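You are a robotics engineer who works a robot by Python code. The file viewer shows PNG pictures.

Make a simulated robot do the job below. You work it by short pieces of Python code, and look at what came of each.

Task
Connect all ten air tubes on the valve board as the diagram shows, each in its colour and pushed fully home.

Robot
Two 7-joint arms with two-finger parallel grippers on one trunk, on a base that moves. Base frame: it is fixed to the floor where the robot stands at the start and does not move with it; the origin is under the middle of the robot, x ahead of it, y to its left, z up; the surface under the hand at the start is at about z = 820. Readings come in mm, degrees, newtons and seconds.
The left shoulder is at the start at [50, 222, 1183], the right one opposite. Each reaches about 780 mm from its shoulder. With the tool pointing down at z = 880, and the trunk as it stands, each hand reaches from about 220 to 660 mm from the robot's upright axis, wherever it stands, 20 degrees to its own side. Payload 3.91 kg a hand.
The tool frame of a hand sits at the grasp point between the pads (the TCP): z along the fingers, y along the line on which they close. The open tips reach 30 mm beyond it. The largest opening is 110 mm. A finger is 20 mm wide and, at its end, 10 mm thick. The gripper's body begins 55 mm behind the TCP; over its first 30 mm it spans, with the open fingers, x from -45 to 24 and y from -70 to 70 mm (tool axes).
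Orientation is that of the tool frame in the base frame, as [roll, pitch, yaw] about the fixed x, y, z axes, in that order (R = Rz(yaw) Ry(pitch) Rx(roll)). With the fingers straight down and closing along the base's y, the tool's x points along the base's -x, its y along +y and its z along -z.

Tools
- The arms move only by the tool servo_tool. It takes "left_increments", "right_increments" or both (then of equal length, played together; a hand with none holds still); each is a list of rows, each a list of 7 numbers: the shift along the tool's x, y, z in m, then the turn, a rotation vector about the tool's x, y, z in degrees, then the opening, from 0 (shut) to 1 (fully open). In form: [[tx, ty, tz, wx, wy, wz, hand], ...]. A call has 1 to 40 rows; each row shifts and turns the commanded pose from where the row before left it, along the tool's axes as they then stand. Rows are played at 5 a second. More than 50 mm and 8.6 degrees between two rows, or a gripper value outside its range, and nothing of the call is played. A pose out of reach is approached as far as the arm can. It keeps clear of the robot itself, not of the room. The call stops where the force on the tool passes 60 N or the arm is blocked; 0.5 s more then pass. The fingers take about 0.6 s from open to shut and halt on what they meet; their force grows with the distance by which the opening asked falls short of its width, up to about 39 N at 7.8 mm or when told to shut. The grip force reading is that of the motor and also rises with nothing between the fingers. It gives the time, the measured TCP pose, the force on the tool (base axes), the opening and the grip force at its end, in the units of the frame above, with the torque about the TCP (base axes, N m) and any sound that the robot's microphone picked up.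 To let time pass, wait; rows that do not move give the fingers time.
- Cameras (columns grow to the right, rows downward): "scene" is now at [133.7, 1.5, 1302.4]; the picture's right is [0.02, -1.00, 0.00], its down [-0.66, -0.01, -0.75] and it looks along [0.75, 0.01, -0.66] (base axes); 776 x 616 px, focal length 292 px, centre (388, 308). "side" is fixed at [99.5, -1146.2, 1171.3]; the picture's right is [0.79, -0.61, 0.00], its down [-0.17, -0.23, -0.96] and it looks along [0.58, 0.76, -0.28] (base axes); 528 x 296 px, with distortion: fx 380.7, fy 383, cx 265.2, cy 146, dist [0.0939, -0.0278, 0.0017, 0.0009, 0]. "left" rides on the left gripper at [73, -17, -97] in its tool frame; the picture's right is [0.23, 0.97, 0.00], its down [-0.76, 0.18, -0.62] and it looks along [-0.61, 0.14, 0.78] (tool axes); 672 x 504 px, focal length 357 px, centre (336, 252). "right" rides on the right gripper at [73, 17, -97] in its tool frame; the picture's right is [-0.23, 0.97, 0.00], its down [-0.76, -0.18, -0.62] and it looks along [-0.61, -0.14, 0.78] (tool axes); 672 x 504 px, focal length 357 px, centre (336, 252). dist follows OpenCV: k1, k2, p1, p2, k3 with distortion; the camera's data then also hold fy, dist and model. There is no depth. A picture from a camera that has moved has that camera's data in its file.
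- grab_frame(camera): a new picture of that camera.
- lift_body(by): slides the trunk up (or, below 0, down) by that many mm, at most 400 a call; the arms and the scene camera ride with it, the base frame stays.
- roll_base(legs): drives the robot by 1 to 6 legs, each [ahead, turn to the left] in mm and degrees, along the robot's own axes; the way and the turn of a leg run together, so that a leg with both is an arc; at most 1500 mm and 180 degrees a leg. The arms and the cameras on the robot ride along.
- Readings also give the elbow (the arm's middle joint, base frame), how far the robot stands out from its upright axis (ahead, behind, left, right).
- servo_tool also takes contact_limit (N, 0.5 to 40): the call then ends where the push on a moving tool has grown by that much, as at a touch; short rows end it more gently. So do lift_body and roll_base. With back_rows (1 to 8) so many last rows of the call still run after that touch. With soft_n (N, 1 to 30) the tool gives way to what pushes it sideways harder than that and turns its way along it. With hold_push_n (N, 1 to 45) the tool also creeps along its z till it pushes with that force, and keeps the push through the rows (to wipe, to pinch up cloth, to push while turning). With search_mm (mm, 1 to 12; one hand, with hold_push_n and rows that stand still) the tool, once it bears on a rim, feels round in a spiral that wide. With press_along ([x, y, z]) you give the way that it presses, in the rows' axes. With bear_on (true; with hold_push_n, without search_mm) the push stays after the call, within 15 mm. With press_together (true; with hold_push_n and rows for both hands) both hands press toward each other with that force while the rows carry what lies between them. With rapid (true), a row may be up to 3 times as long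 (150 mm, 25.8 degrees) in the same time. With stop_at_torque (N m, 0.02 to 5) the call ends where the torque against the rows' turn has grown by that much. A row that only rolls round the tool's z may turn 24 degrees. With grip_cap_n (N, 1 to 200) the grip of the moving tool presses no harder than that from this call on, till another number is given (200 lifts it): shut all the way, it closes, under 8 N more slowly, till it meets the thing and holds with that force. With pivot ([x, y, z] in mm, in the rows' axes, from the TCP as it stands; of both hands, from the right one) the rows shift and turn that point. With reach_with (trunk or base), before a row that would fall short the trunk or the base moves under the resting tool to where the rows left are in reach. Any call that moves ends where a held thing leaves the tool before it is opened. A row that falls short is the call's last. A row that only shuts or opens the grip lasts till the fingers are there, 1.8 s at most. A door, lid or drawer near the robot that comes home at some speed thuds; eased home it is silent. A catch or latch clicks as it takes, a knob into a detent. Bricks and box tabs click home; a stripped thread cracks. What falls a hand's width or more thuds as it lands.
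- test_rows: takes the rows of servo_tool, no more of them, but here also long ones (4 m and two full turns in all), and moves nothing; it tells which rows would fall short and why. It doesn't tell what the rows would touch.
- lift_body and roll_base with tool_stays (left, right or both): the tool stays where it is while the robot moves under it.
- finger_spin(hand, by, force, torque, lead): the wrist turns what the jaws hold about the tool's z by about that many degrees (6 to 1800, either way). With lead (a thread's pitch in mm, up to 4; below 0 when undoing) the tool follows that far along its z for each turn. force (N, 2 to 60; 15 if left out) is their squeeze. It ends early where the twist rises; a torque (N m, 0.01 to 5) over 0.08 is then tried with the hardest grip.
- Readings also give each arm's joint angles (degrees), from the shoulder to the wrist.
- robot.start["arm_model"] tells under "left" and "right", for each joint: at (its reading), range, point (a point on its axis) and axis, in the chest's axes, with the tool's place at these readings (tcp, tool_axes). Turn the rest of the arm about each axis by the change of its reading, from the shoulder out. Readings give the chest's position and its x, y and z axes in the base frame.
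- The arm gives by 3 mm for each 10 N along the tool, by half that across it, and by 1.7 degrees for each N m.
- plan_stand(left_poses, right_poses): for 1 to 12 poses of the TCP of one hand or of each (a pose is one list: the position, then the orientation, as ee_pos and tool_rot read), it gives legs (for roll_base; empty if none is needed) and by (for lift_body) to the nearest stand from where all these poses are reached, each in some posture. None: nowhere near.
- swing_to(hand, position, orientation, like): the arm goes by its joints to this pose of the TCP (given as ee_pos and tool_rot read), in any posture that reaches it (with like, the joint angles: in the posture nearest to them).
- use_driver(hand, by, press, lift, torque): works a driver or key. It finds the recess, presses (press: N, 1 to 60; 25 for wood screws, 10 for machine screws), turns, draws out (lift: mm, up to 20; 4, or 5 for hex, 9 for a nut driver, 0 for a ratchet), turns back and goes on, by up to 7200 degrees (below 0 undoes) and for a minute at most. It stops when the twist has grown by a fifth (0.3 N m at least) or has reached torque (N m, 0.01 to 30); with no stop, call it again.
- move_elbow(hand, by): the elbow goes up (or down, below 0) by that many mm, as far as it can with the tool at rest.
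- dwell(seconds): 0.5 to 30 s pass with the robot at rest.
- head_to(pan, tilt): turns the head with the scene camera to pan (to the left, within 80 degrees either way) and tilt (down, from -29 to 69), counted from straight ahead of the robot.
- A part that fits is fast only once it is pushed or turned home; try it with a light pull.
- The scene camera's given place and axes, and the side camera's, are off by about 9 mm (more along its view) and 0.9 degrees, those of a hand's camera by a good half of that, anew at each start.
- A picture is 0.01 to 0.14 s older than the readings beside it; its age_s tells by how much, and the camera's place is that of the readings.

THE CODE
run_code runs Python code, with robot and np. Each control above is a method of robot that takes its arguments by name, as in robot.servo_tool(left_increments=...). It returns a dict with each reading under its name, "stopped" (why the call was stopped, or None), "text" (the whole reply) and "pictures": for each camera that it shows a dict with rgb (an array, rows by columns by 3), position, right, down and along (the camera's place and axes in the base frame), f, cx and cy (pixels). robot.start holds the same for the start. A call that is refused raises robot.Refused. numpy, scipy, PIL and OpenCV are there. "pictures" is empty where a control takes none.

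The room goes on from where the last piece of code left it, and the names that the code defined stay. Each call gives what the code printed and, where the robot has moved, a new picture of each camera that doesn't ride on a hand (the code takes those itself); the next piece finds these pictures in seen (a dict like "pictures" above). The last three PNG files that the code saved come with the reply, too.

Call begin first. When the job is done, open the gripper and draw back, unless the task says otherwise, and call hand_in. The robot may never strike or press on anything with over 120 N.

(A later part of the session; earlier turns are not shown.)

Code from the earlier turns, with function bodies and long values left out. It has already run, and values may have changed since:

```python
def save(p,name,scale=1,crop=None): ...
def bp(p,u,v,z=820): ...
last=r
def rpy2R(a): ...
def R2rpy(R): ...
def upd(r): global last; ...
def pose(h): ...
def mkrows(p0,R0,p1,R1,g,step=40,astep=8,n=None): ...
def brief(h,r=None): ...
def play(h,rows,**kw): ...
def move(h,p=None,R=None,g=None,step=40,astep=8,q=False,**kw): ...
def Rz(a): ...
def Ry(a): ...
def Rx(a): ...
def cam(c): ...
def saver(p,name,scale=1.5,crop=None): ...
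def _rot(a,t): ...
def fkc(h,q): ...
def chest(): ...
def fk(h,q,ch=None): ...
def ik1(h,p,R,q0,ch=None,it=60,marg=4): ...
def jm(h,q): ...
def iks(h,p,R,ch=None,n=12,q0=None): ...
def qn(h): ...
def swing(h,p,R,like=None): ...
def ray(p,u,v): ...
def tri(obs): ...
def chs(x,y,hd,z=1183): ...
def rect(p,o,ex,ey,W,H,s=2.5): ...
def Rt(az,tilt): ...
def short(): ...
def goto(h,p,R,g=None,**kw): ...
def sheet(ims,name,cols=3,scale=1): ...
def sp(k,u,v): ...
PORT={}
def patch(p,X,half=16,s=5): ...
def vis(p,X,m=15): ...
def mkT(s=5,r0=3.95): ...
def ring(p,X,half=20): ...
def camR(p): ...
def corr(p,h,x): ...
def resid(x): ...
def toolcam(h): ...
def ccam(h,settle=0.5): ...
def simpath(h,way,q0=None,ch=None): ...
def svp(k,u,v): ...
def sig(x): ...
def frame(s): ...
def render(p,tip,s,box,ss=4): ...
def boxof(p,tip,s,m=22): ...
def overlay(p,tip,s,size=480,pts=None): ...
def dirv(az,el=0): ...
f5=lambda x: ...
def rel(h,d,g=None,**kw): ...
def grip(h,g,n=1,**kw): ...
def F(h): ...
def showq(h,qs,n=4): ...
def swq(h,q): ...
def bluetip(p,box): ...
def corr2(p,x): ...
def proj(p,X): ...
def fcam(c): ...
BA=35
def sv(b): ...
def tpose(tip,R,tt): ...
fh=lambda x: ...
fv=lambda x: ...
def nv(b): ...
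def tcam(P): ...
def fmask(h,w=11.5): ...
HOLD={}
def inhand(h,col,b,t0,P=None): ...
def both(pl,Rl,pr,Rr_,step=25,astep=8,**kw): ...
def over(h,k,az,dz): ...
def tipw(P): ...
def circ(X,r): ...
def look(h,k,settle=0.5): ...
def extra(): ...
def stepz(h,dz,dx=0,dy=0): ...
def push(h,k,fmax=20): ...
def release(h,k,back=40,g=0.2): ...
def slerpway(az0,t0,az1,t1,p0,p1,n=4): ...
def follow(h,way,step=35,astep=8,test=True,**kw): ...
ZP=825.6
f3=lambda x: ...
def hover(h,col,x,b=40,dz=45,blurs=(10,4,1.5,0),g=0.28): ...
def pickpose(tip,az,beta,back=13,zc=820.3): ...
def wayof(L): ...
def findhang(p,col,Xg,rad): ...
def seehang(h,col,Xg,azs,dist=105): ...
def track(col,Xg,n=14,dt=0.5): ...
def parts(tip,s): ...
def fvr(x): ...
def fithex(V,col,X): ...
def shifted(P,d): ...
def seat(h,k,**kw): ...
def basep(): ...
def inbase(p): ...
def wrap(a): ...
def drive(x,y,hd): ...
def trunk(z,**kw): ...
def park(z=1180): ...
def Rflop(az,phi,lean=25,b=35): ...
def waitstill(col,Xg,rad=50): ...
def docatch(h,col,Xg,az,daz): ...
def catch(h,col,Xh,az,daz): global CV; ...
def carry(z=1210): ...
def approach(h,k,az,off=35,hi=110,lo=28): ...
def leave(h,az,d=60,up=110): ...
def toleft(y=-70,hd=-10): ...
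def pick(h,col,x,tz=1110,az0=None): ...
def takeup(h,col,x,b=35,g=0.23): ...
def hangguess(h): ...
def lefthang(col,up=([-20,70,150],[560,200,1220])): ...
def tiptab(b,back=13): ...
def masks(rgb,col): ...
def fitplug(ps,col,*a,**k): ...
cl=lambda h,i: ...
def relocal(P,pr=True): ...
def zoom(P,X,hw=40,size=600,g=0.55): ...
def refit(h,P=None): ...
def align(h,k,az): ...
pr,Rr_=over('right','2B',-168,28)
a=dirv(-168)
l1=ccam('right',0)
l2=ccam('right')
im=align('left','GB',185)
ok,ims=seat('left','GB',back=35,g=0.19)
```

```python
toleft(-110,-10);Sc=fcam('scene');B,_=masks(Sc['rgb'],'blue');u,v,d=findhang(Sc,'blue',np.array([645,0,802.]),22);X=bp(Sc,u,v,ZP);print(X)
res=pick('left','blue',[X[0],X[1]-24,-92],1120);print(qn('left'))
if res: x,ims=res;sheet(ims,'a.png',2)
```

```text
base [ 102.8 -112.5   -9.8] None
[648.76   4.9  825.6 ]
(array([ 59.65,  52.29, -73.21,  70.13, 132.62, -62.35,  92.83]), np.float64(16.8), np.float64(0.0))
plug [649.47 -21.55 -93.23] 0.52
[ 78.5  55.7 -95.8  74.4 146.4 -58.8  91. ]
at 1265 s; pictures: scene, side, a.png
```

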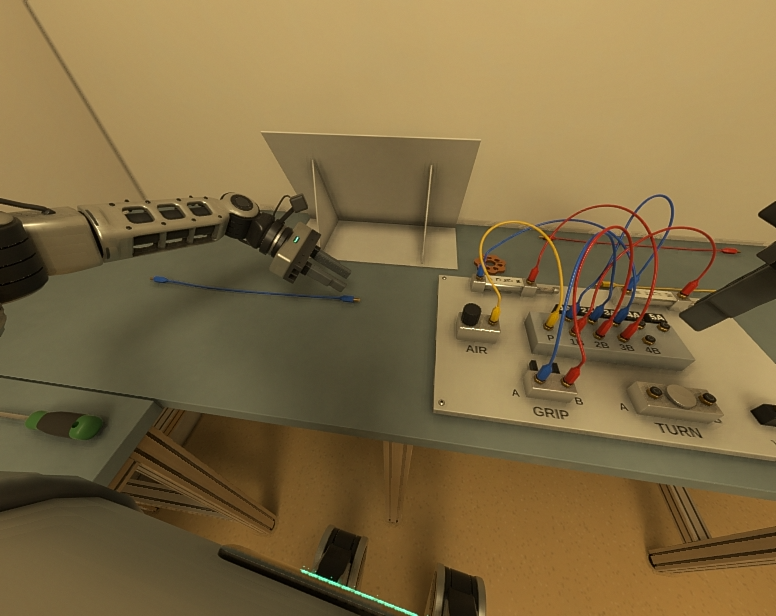

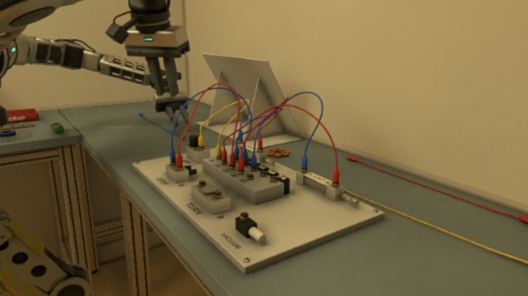

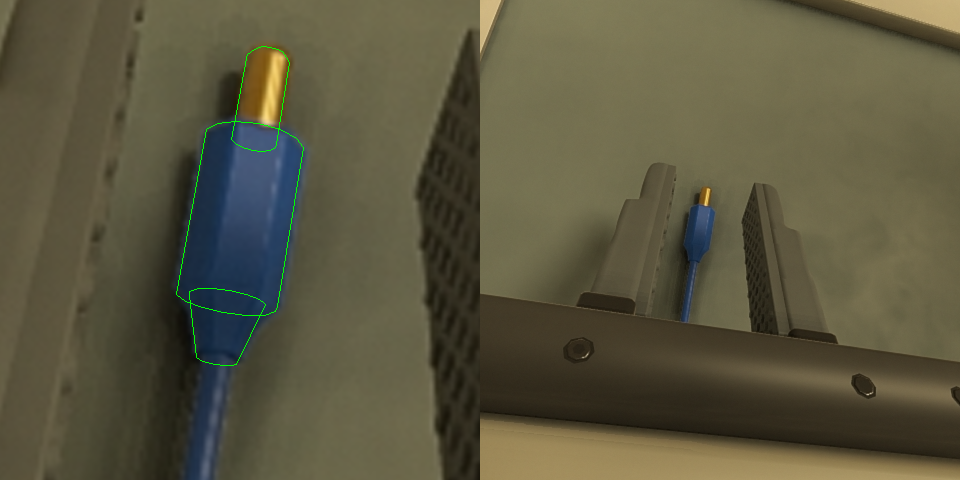

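```python
im=takeup('left','blue',x,g=0.26);HOLD['left']['tip']=tiptab(35)
if lefthang('blue',up=([-20,90,150],[560,170,1220])):
    Xg=waitstill('blue',hangguess('left')+[10,8,5])
    ims=docatch('right','blue',Xg,-135,45)
    if last['right_grip_force']>30 and last['right_gripper_width']>9:
        both([510,0,1280],Rt(118,30),[500,-150,1150],Rt(-125,35));carry();ims.append(inhand('left','blue',35,tiptab(35)))
    sheet(ims,'a.png',3)
```

```text
plug [647.88 -21.3  -93.37] 0.52
touch True [649.82   3.39 820.2 ]
left t 1270.0 pos [650.1, 22.3, 845.0] rot [-179.8, -55.0, -93.4] F [-0.3, -0.7, -0.3] w 12.4 gf 38.7 
left inhand [-0.03 -0.96] 0.19 tip [10.3  -0.96 47.49]
(array([ 134.85,   37.6 ,  -86.18,   86.6 ,  126.33, -110.67,    8.08]), np.float64(1.0), np.float64(0.0))
still after 2 [548.59 -73.52 970.11] [0.6, 0.6] px 309 415 160 93
rough [547.25 -81.05 971.88] [0.3, 0.3] guess [548.59 -73.52 970.11]
hang [547.18 -80.58 967.76] 0.43
corner az -140.25540582758128 -> -140.25540582758128 0.44
in fingers [12.89  0.86 49.57] beta 34.5 side 1.9 0.47
right t 1312.8 pos [540.1, -87.2, 1007.8] rot [-179.9, 34.9, -140.0] F [-0.1, 0.3, -0.6] w 10.9 gf 39.0 
right inhand [-1.16  0.78] 0.17 tip [14.91  0.78 42.71]
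left inhand [-0.05 -1.17] 0.17 tip [10.29 -1.17 47.47]
at 1317 s; pictures: scene, side, a.png
```

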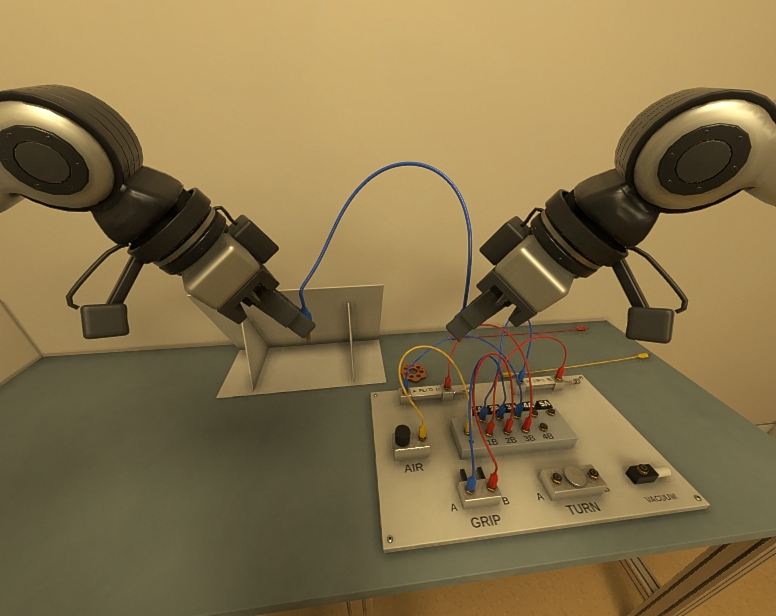

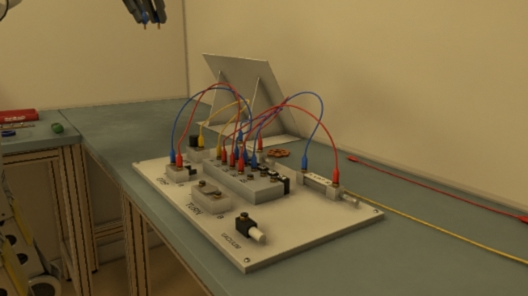

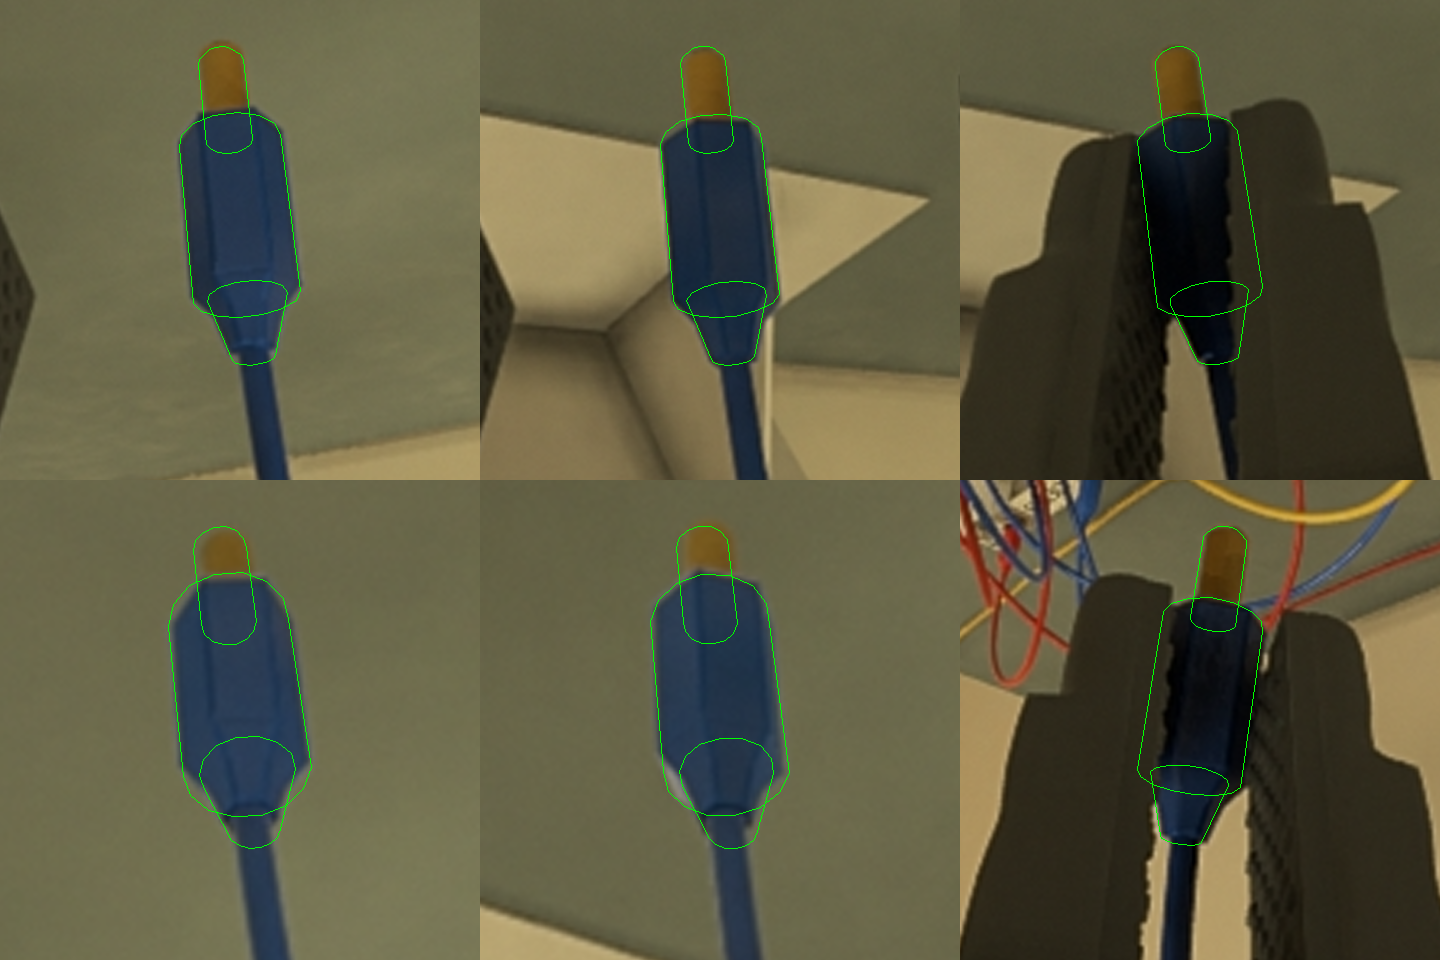

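```python
b=HOLD['right']['b'];im=inhand('right','blue',b,np.array([0,0,21])+27.5*sv(b)-1.2*nv(b))
drive(0,-480,0);trunk(1200);upd(robot.head_to(pan=0,tilt=40))
pr,Rr_=over('right','4A',-150,28);a=dirv(-150)
print(simpath('left',[(np.array([385,-410,1080]),Rt(140,35))]),simpath('right',[(pr+a*80+[0,-20,130],Rr_),(pr,Rr_),(pr-[0,0,55],Rr_)]))
both([385,-400,1160],Rt(135,35),pr+a*80+[0,-20,150],Rr_)
both([385,-410,1080],Rt(140,35),pr+a*70+[0,-5,10],Rr_,step=15)
l1=ccam('right',0)
goto('right',pr,Rr_,step=6,contact_limit=4);brief('right')
l2=ccam('right');sheet([l1,l2],'a.png',2)
```

```text
right inhand [-0.43  0.59] 0.19 tip [14.34  0.59 44.  ]
base [  -1.4 -480.3   -0.3] None
(array([ 108.74,   46.81, -101.18,  133.72,   73.04,  -60.14,   54.47]), np.float64(10.3), np.float64(0.0)) (array([  79.49,   22.36, -103.44,   78.76,   59.98,  -42.44,   41.74]), np.float64(22.5), np.float64(0.0))
right t 1336.0 pos [575.5, -524.8, 944.5] rot [179.9, 34.2, -149.9] F [0.4, 0.4, -0.8] w 10.8 gf 38.8
at 1336 s; pictures: scene, side, a.png
```

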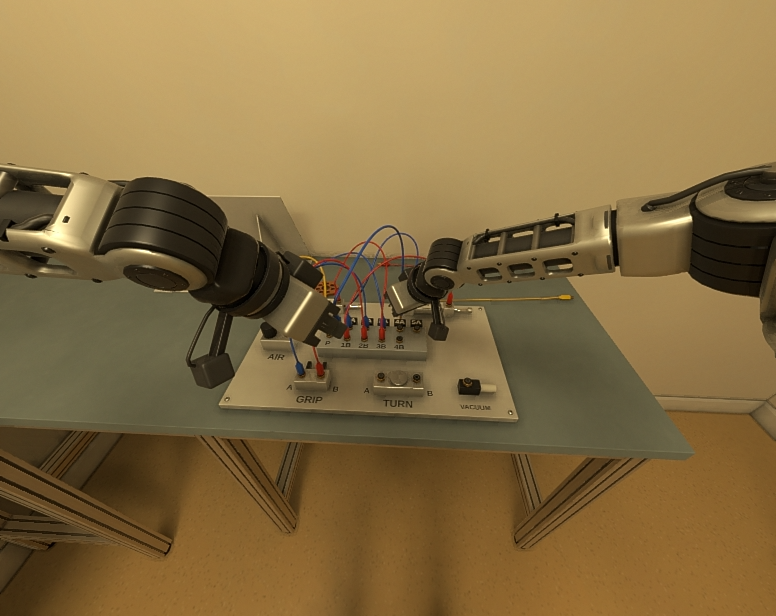

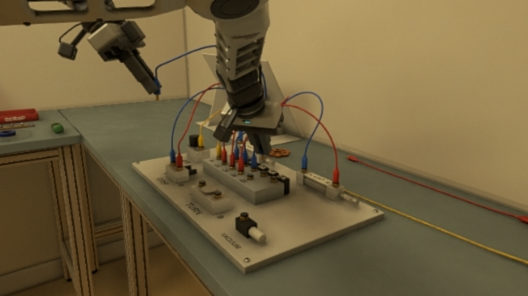

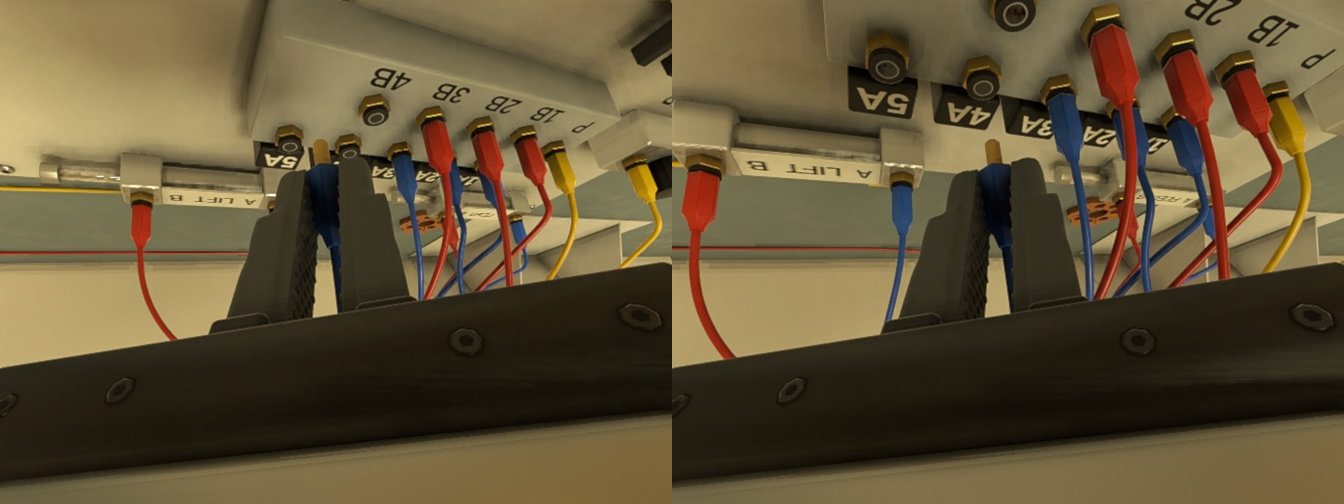

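```python
im=align('right','4A',-150)
ok,ims=seat('right','4A',back=25,g=0.19);ims=[im]+ims
if ok:
    rel('right',dirv(-135)*50+[0,0,15],step=7,contact_limit=4);brief('right')
    if not last['stopped']:
        rel('right',[-30,-80,50],step=10,contact_limit=4);brief('right');goto('right',[400,-740,1100],Rt(-135,20))
        goto('left',[400,-480,1050],Rt(175,35),step=15)
        approach('left','TA',185,off=30,hi=100)
        im=align('left','TA',185)
        ok,i2=seat('left','TA',back=35,g=0.19);ims+=[im]+i2
        if ok:
            rel('left',[-50,0,40],step=10,contact_limit=4);brief('left')
            if not last['stopped']: goto('left',[350,-440,1090],Rt(165,25));goto('left',[370,-250,1150],Rt(140,20))
sheet(ims,'a.png',3);upd(robot.dwell(seconds=3))
```

```text
right refit n,y [-0.17 -0.03] 0.19 width 10.8
reloc ['4A', '5A', '4B'] [ 0.2 -1.1  0.1]
right 4A tip-port [-0.3  -0.35 15.74] axis [-0.  0. -1.] F [ 0.  -0.4  0.9]
reloc ['4A', '5A', '4B'] [-0.84 -0.89  0.02]
right 4A tip-port [-0.41  0.66  3.63] axis [-0.  0. -1.] F [ 0.3 -0.1 -0.3]
1/0.7:1(1) | -1/-0.9:1(1) | -3/-1.0:2(2) | -5/-3.3:1(5) | -7/-4.9:4(2) | -9/-6.9:2(4) | -11/-6.9:6(3) | -13/-9.0:8(2) | -15/-9.1:9(1) | -17/-10.3:10(1) | -19/-12.4:10(1) | -21/-12.4:14(1) | -23/-12.4:17(2) | -25/-12.5:20(2) | -27/-12.5:23(2)
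reloc ['5A', '4B'] [0.1  0.28 1.4 ]
right 4A tip-port [  1.86   0.86 -12.27] axis [ 0.02  0.01 -1.  ] F [ 0.  -1.8 23.4]
NOT SEATED
at 1353 s; pictures: scene, side, a.png
```

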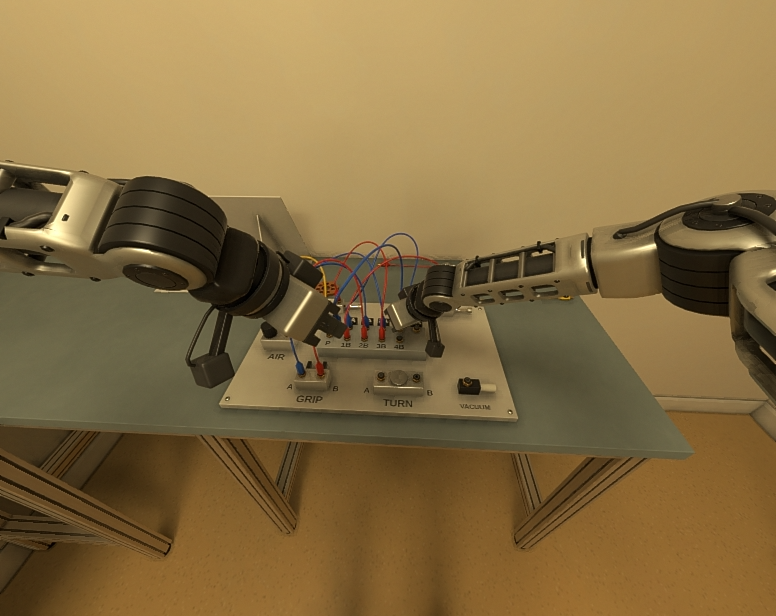

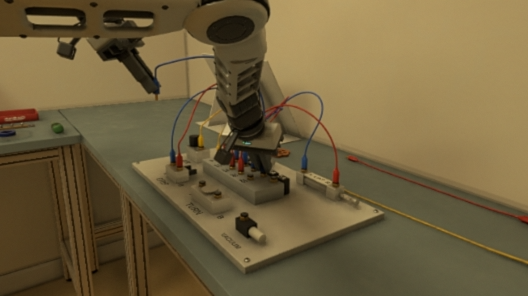

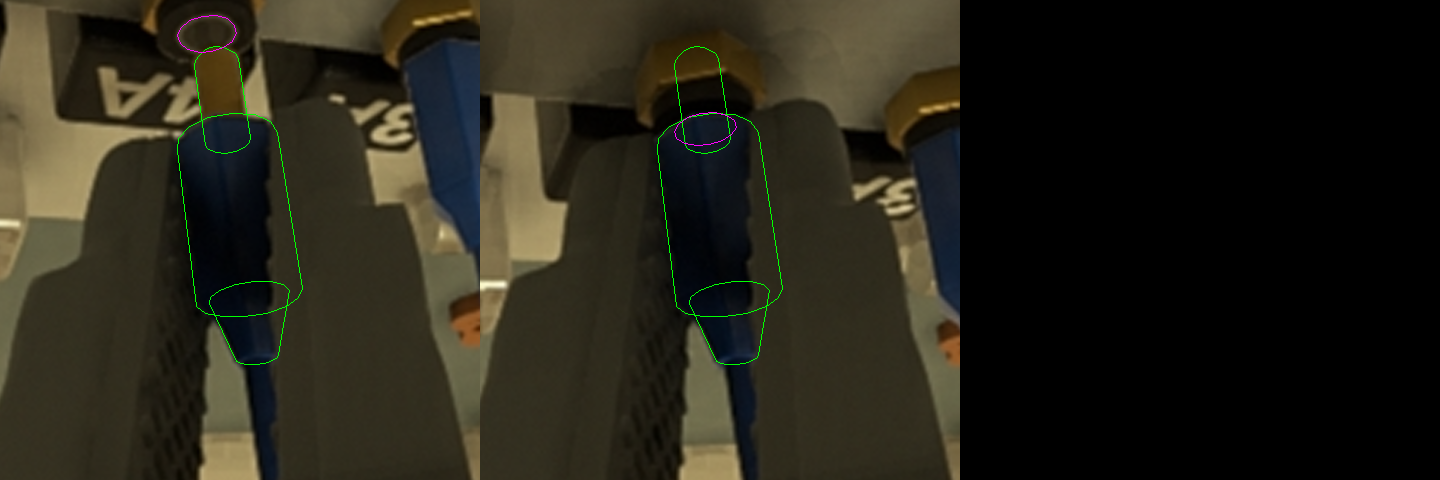

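```python
upd(robot.dwell(seconds=0.5));print(extra(),F('right'),last['right_moment'],last['right_ee_pos'])
Pc=ccam('right',0);z1=zoom(Pc,PORT['4A'],45)
z0=last['right_ee_pos'][2];stepz('right',9)
for i in range(9):
    stepz('right',1.2);print(F('right'),round(last['right_ee_pos'][2]-z0,1),extra())
    if F('right')[2]<-4.5 or last['right_ee_pos'][2]-z0>2.5:break
Pd=ccam('right',0);z2=zoom(Pd,PORT['4A'],45);sheet([z1,z2],'a.png',2)
```

```text
[] [-0.3 -1.5 22.8] [0.08, -0.11, 0.03] [578.9, -524.8, 904.9]
[1.8 0.1 6.3] 0.1 []
[1.3 0.9 5.4] 0.1 []
[2.4 1.5 2.5] 0.1 []
[2.9 1.5 1.9] 0.1 []
[ 3.1  2.  -2.1] 0.2 []
[ 3.8  2.4 -3.5] 0.2 []
[ 3.9  3.7 -5.3] 0.2 []
at 1359 s; pictures: scene, side, a.png
```

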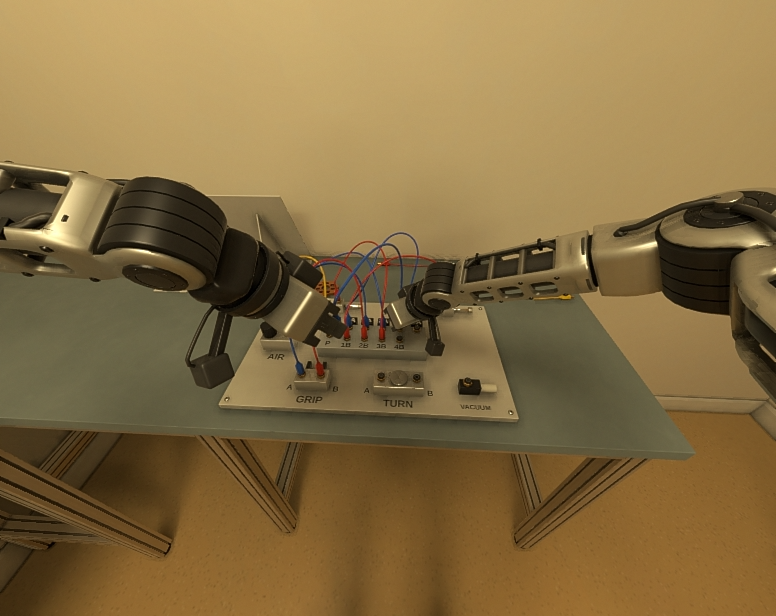

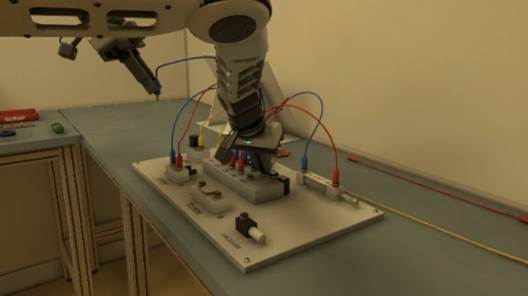

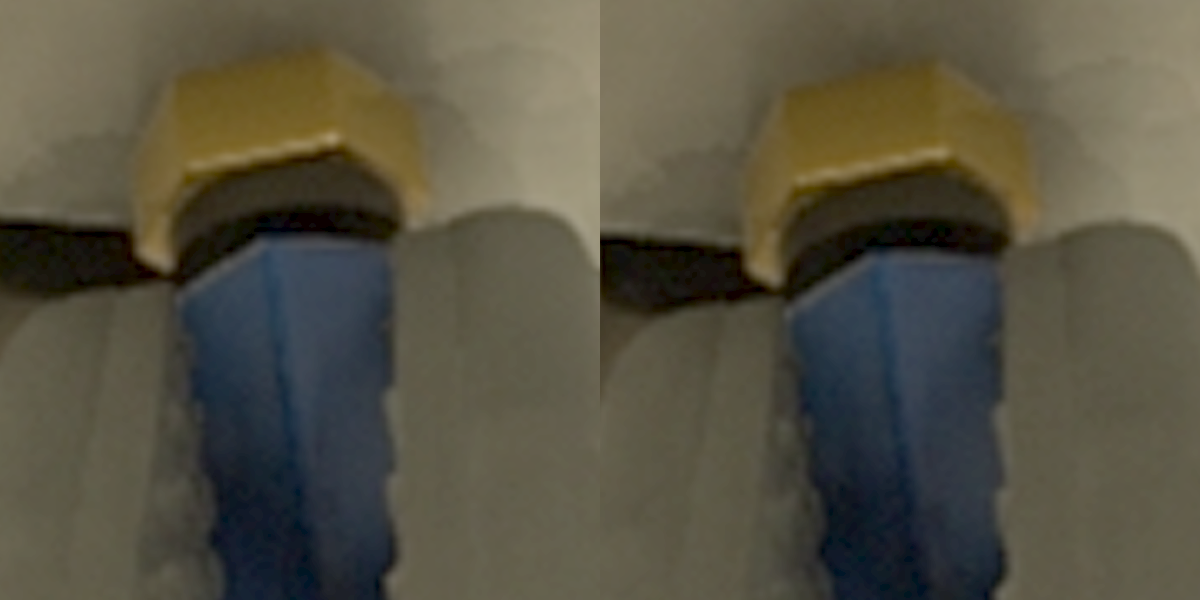

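```python
z0=last['right_ee_pos'][2];stepz('right',-8)
for i in range(10):
    stepz('right',-2);print(F('right'),round(last['right_ee_pos'][2]-z0,1),extra())
    if F('right')[2]>29:break
im=release('right','4A',back=25,g=0.19)
Pq=relocal(ccam('right',0));sheet([zoom(Pq,PORT[k]+[0,0,3],45) for k in('4A','3A','3B')],'a.png',3,0.9);save(im,'b.png')
```

```text
[ 0.3  0.  12.1] -0.1 []
[-1.5 -0.2 15.3] -0.1 []
[-1.1 -0.8 18.8] -0.2 []
[-2.4  0.4 20.7] -0.2 []
[-2.5 -1.3 24.5] -0.2 []
[-3.3 -1.4 27.3] -0.2 []
[-2.  -1.5 29.8] -0.3 []
pull [8.6, 7.1, 3.7, 2.3, 1.3, -1.3, -3.3] rose 0.3 []
right t 1373.5 pos [564.3, -532.3, 927.7] rot [179.9, 34.7, -150.2] F [0.6, -0.3, 0.8] w 21.0 gf 0.0 
reloc ['5A', '4B'] [-0.4  -2.25 -0.01]
reloc ['5A', '4B'] [-0.4  -2.25 -0.01]
at 1374 s; pictures: scene, side, a.png, b.png
```

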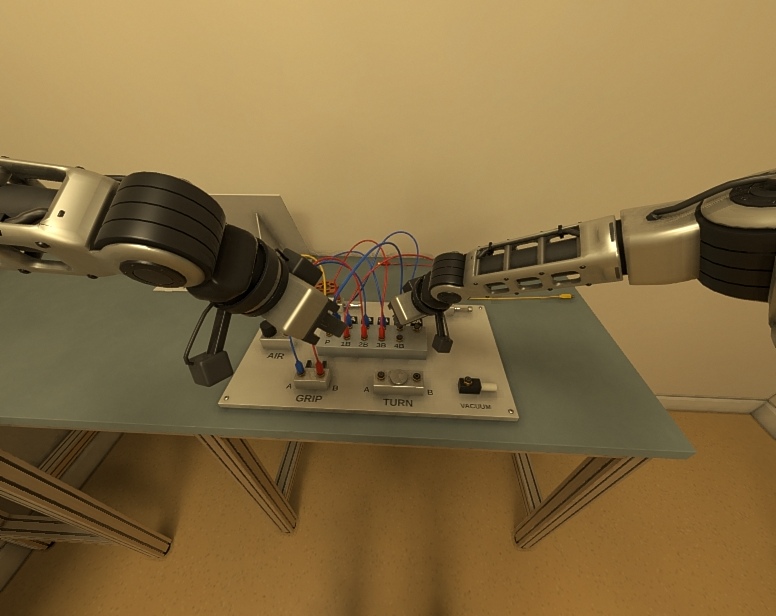

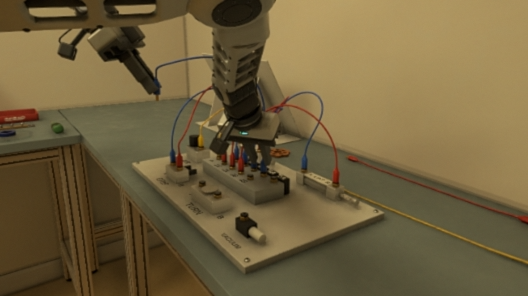

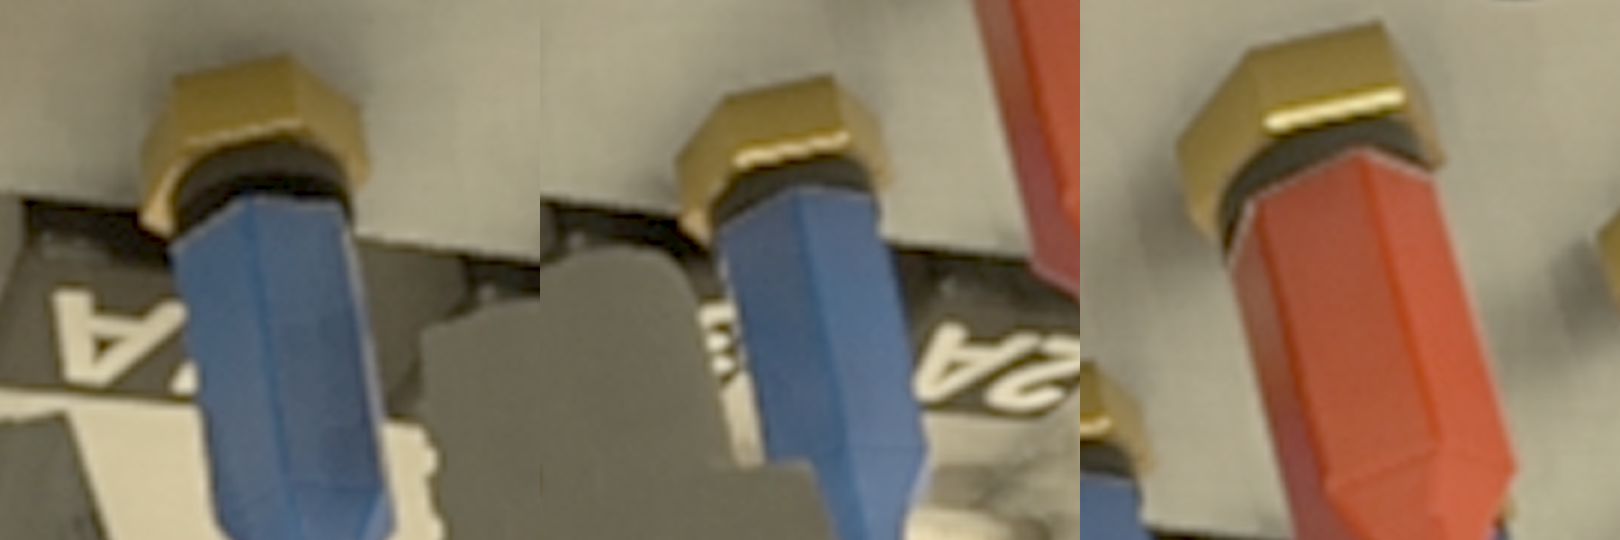

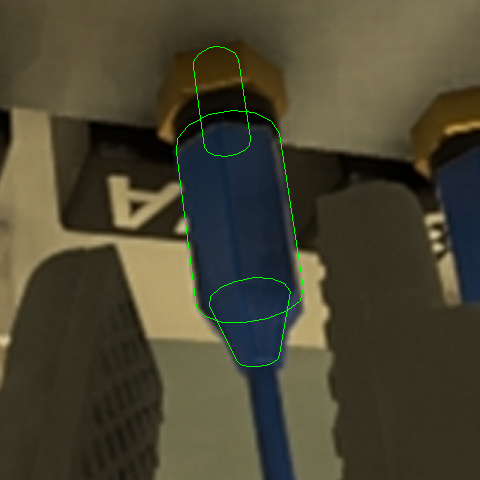

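```python
def regrip(h,k,az,b=35,gap=1.5,fmax=22,g=0.2):
    R=Rt(az,b);tt=np.array([0,0,20])+32*sv(b);tip=PORT[k]+[0,0,gap-13]
    goto(h,tpose(tip,R,tt)-R[:,2]*20,R,g=g,step=8)
    P=relocal(ccam(h));want=tpose(tip,R,tt);rel(h,want-P['tp'],step=5,contact_limit=4);print(last['stopped'])
    P=relocal(ccam(h));im=overlay(P,tip,np.array([0,0,-1.]));print('tip in tool',P['tR'].T@(tip-P['tp']),tt)
    grip(h,0.13);grip(h,0);brief(h);z0=last[h+'_ee_pos'][2];log=[]
    for i in range(12):
        stepz(h,-1.8);log.append(f"{last[h+'_ee_pos'][2]-z0:.1f}:{F(h)[2]:.0f}({np.hypot(*F(h)[:2]):.0f}) "+' '.join(extra()))
        if F(h)[2]>fmax or np.hypot(*F(h)[:2])>14:break
    print(' | '.join(log));return [im,release(h,k,back=25,g=g)]
ims=regrip('right','4A',-150)
Pq=relocal(ccam('right',0));sheet([zoom(Pq,PORT[k]+[0,0,3],45) for k in('4A','3A','3B')],'a.png',3,0.9);sheet(ims,'b.png',2)
```

```text
reloc ['5A', '4B'] [-0.31 -0.04  0.61]
None
reloc ['5A', '4B'] [ 0.26 -0.98 -0.37]
tip in tool [18.5  -1.01 47.6 ] [18.35  0.   46.21]
right t 1378.3 pos [578.7, -523.6, 912.8] rot [-179.8, 34.6, -149.7] F [0.6, -1.9, -0.6] w 10.8 gf 38.5 
0.0:3(4)  | -0.1:7(4)  | -2.0:8(5) heard: snap | -4.2:9(5)  | -4.2:13(6)  | -4.3:14(7)  | -4.3:18(6)  | -4.4:21(8)  | -4.4:24(10) 
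pull [5.3, 4.4, 3.6, -0.3, 0.1, 0.1, -1.9, -4.7] rose 0.4 []
right t 1394.7 pos [566.3, -530.4, 933.5] rot [-179.9, 34.8, -149.9] F [0.0, -0.2, 0.7] w 22.0 gf 0.0 
reloc ['5A', '4B'] [-0.14 -0.74  0.27]
reloc ['5A', '4B'] [-0.14 -0.74  0.27]
at 1395 s; pictures: scene, side, a.png, b.png
```

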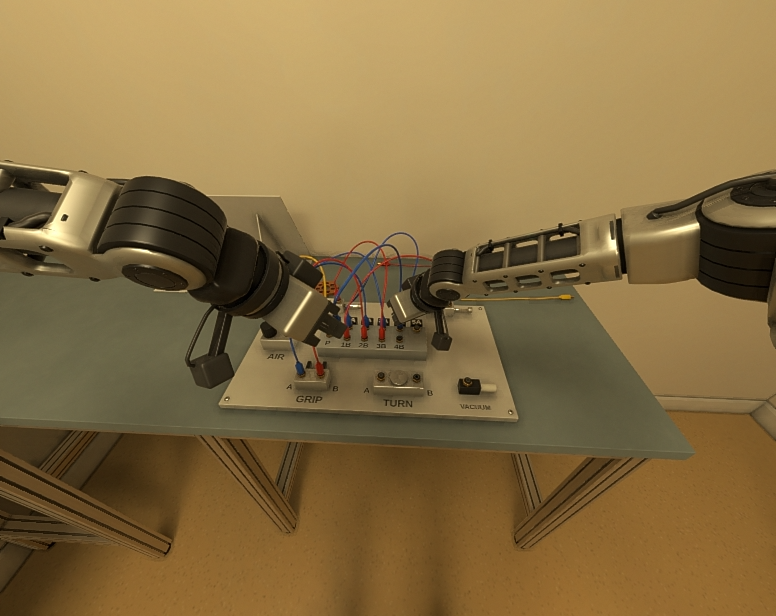

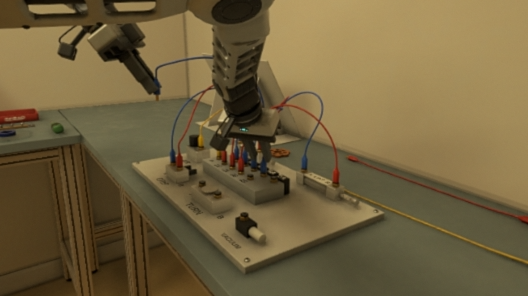

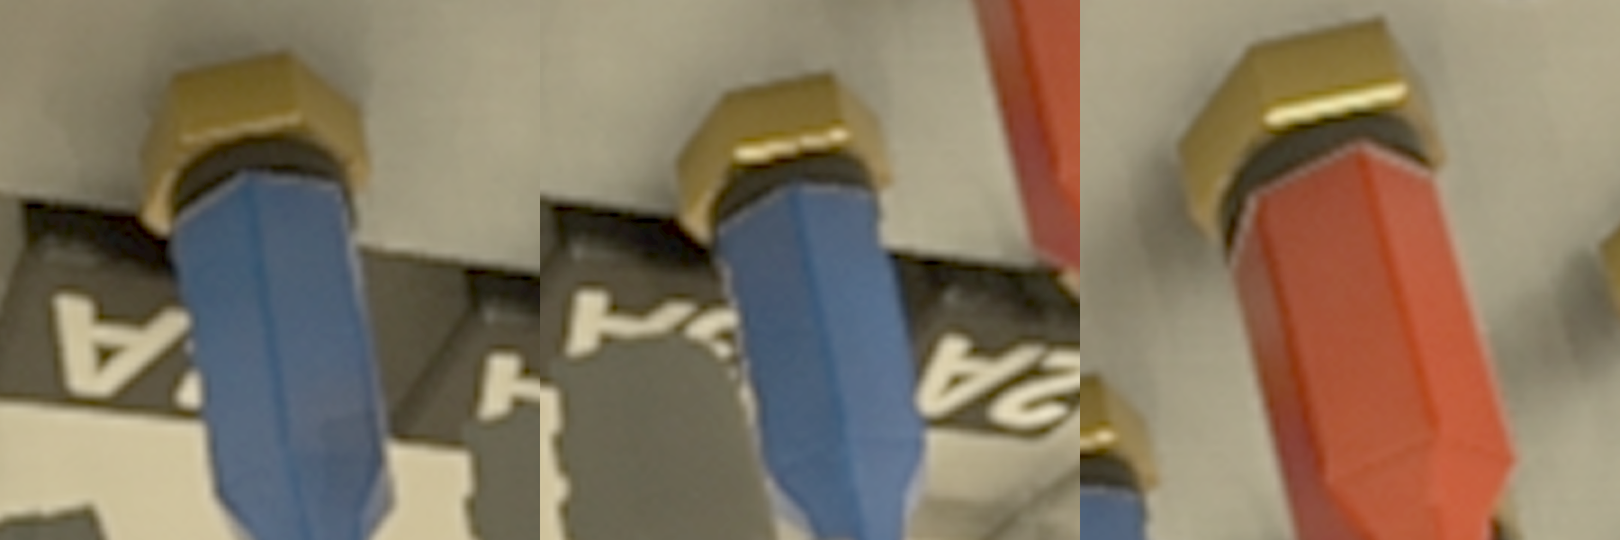

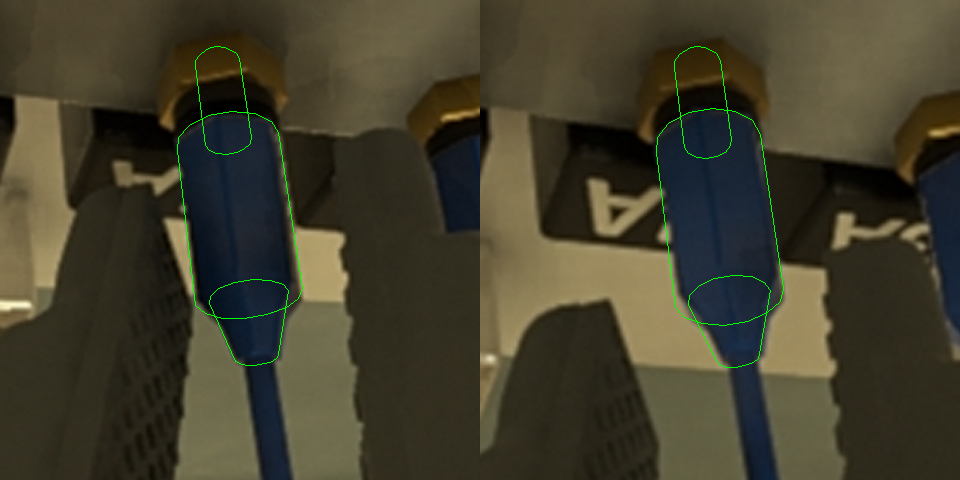

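```python
TIPA=np.array([0,0,21])+30*sv(BA)
import inspect
ims=[]
rel('right',dirv(-135)*50+[0,0,15],step=7,contact_limit=4);brief('right')
if not last['stopped']:
    rel('right',[-30,-80,50],step=10,contact_limit=4);brief('right');goto('right',[400,-740,1100],Rt(-135,20))
    goto('left',[400,-480,1050],Rt(175,35),step=15)
    approach('left','TA',185,off=30,hi=100)
    im=align('left','TA',185)
    ok,i2=seat('left','TA',back=35,g=0.19);ims+=[im]+i2
    if ok:
        Pq=ccam('left',0);ims.append(zoom(Pq,PORT['TA'],45,480))
        rel('left',[-50,0,40],step=10,contact_limit=4);brief('left')
        if not last['stopped']: goto('left',[350,-440,1090],Rt(165,25));goto('left',[370,-250,1150],Rt(140,20))
sheet(ims,'a.png',4,0.8);upd(robot.dwell(seconds=3))
```

```text
right t 1397.6 pos [530.7, -564.2, 948.9] rot [-179.9, 34.8, -149.9] F [0.3, 0.3, -0.6] w 22.0 gf 0.1 
right t 1402.1 pos [500.5, -645.4, 999.7] rot [-179.9, 34.8, -150.0] F [-0.2, -0.4, 0.0] w 22.0 gf 0.3 
(array([  82.31,   11.16, -112.45,  103.28,   41.43,  -79.08,  111.49]), np.float64(24.8), np.float64(0.0))
F [ 0.5 -0.4 -0.4] None
left refit n,y [-0.33  0.23] 0.17 width 12.5
reloc ['4B', 'TA', 'TB'] [-0.86  0.93  0.12]
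left TA tip-port [-1.41  0.53 13.35] axis [-0.  0. -1.] F [-0.1  0.4  0. ]
reloc ['TA', 'TB'] [-1.46  1.37 -0.34]
left TA tip-port [0.04 0.39 3.45] axis [-0.  0. -1.] F [-0.2  0.4 -0.2]
0/0.9:0(0) | -2/-0.3:0(1) | -4/-2.5:1(2) | -6/-3.1:3(3) | -8/-5.8:3(3) | -10/-7.5:4(2) | -12/-8.3:7(4) | -14/-8.8:9(4) | -16/-9.7:12(3) | -18/-11.9:8(3) heard: snap | -20/-12.0:12(4) | -22/-12.2:17(4) | -24/-12.2:18(4) | -26/-12.3:24(4)
reloc ['TB'] [ 0.3  -0.22  0.85]
left TA tip-port [  1.46  -0.68 -13.47] axis [ 0.03  0.   -1.  ] F [-0.2  3.9 24.3]
pull [2.9, 0.9, -2.1, -5.6] rose 0.7 []
left t 1430.2 pos [419.9, -481.6, 930.5] rot [-179.8, 34.7, -174.8] F [0.2, 0.0, 0.2] w 20.5 gf 0.0 
reloc ['4B', 'TB'] [-0.12  0.26 -0.  ]
left t 1433.8 pos [369.4, -482.0, 971.9] rot [-179.8, 34.7, -174.7] F [0.5, -1.0, -0.7] w 20.5 gf 0.0
at 1440 s; pictures: scene, side, a.png
```

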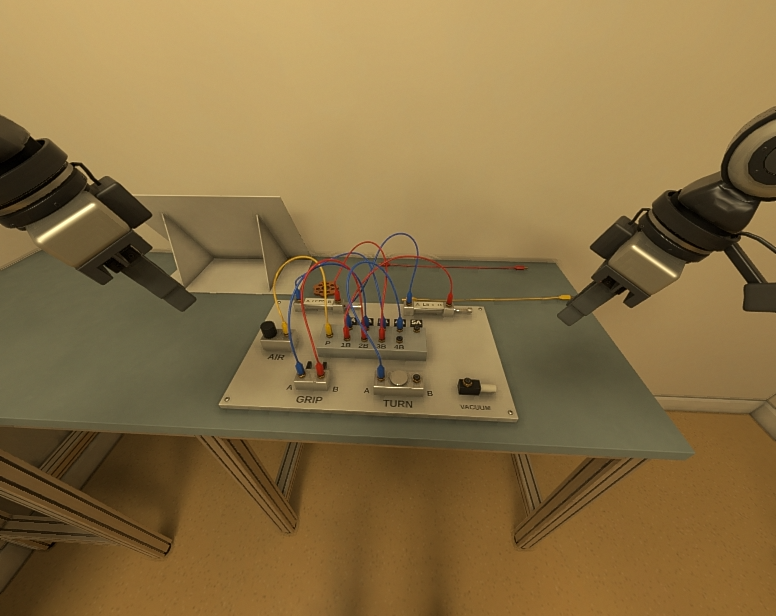

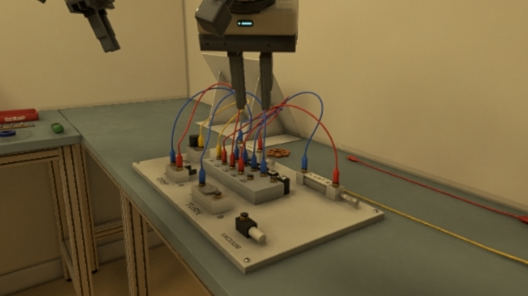

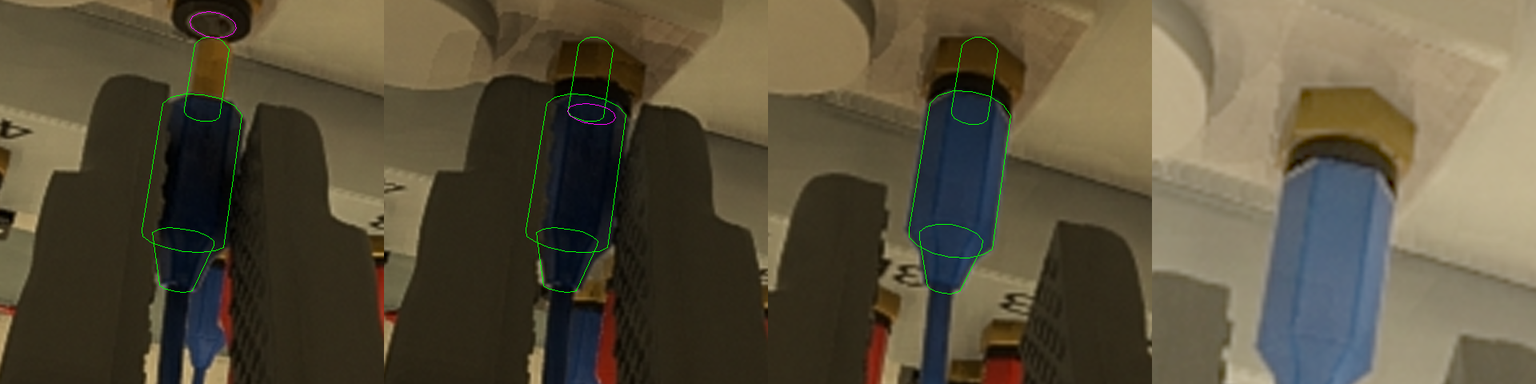

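```python
def viewpose(h,k,az,dist=150,el=22,pos=None):
    X=PORT[k] if pos is None else np.array(pos);R=Rt(az,35);c=X+dirv(az,el)*dist
    return c-R@toolcam(h)['position'],R
drive(60,-480,0);trunk(1170)
goto('right',[520,-760,1030],Rt(-125,35),g=0.9)
goto('right',*viewpose('right','LB',-125,185,27),step=15,contact_limit=4);I1=ccam('right')
goto('right',*viewpose('right','4A',-135,215,24),step=15,contact_limit=4);I2=ccam('right');brief('right')
goto('right',[400,-720,1050],Rt(-135,25))
sheet([I1,I2],'b.png',2)
sheet([zoom(I1,PORT[k],30,400) for k in('LB','LA')]+[zoom(I2,PORT[k],30,400) for k in('LA','2B','3B','3A','4A','1B')],'a.png',4)
```

```text
base [  61.2 -480.2   -0.1] None
right t 1460.2 pos [537.0, -595.1, 924.8] rot [-179.9, 34.9, -134.8] F [-0.1, 0.4, -0.3] w 99.0 gf 0.0
at 1462 s; pictures: scene, side, b.png, a.png
```

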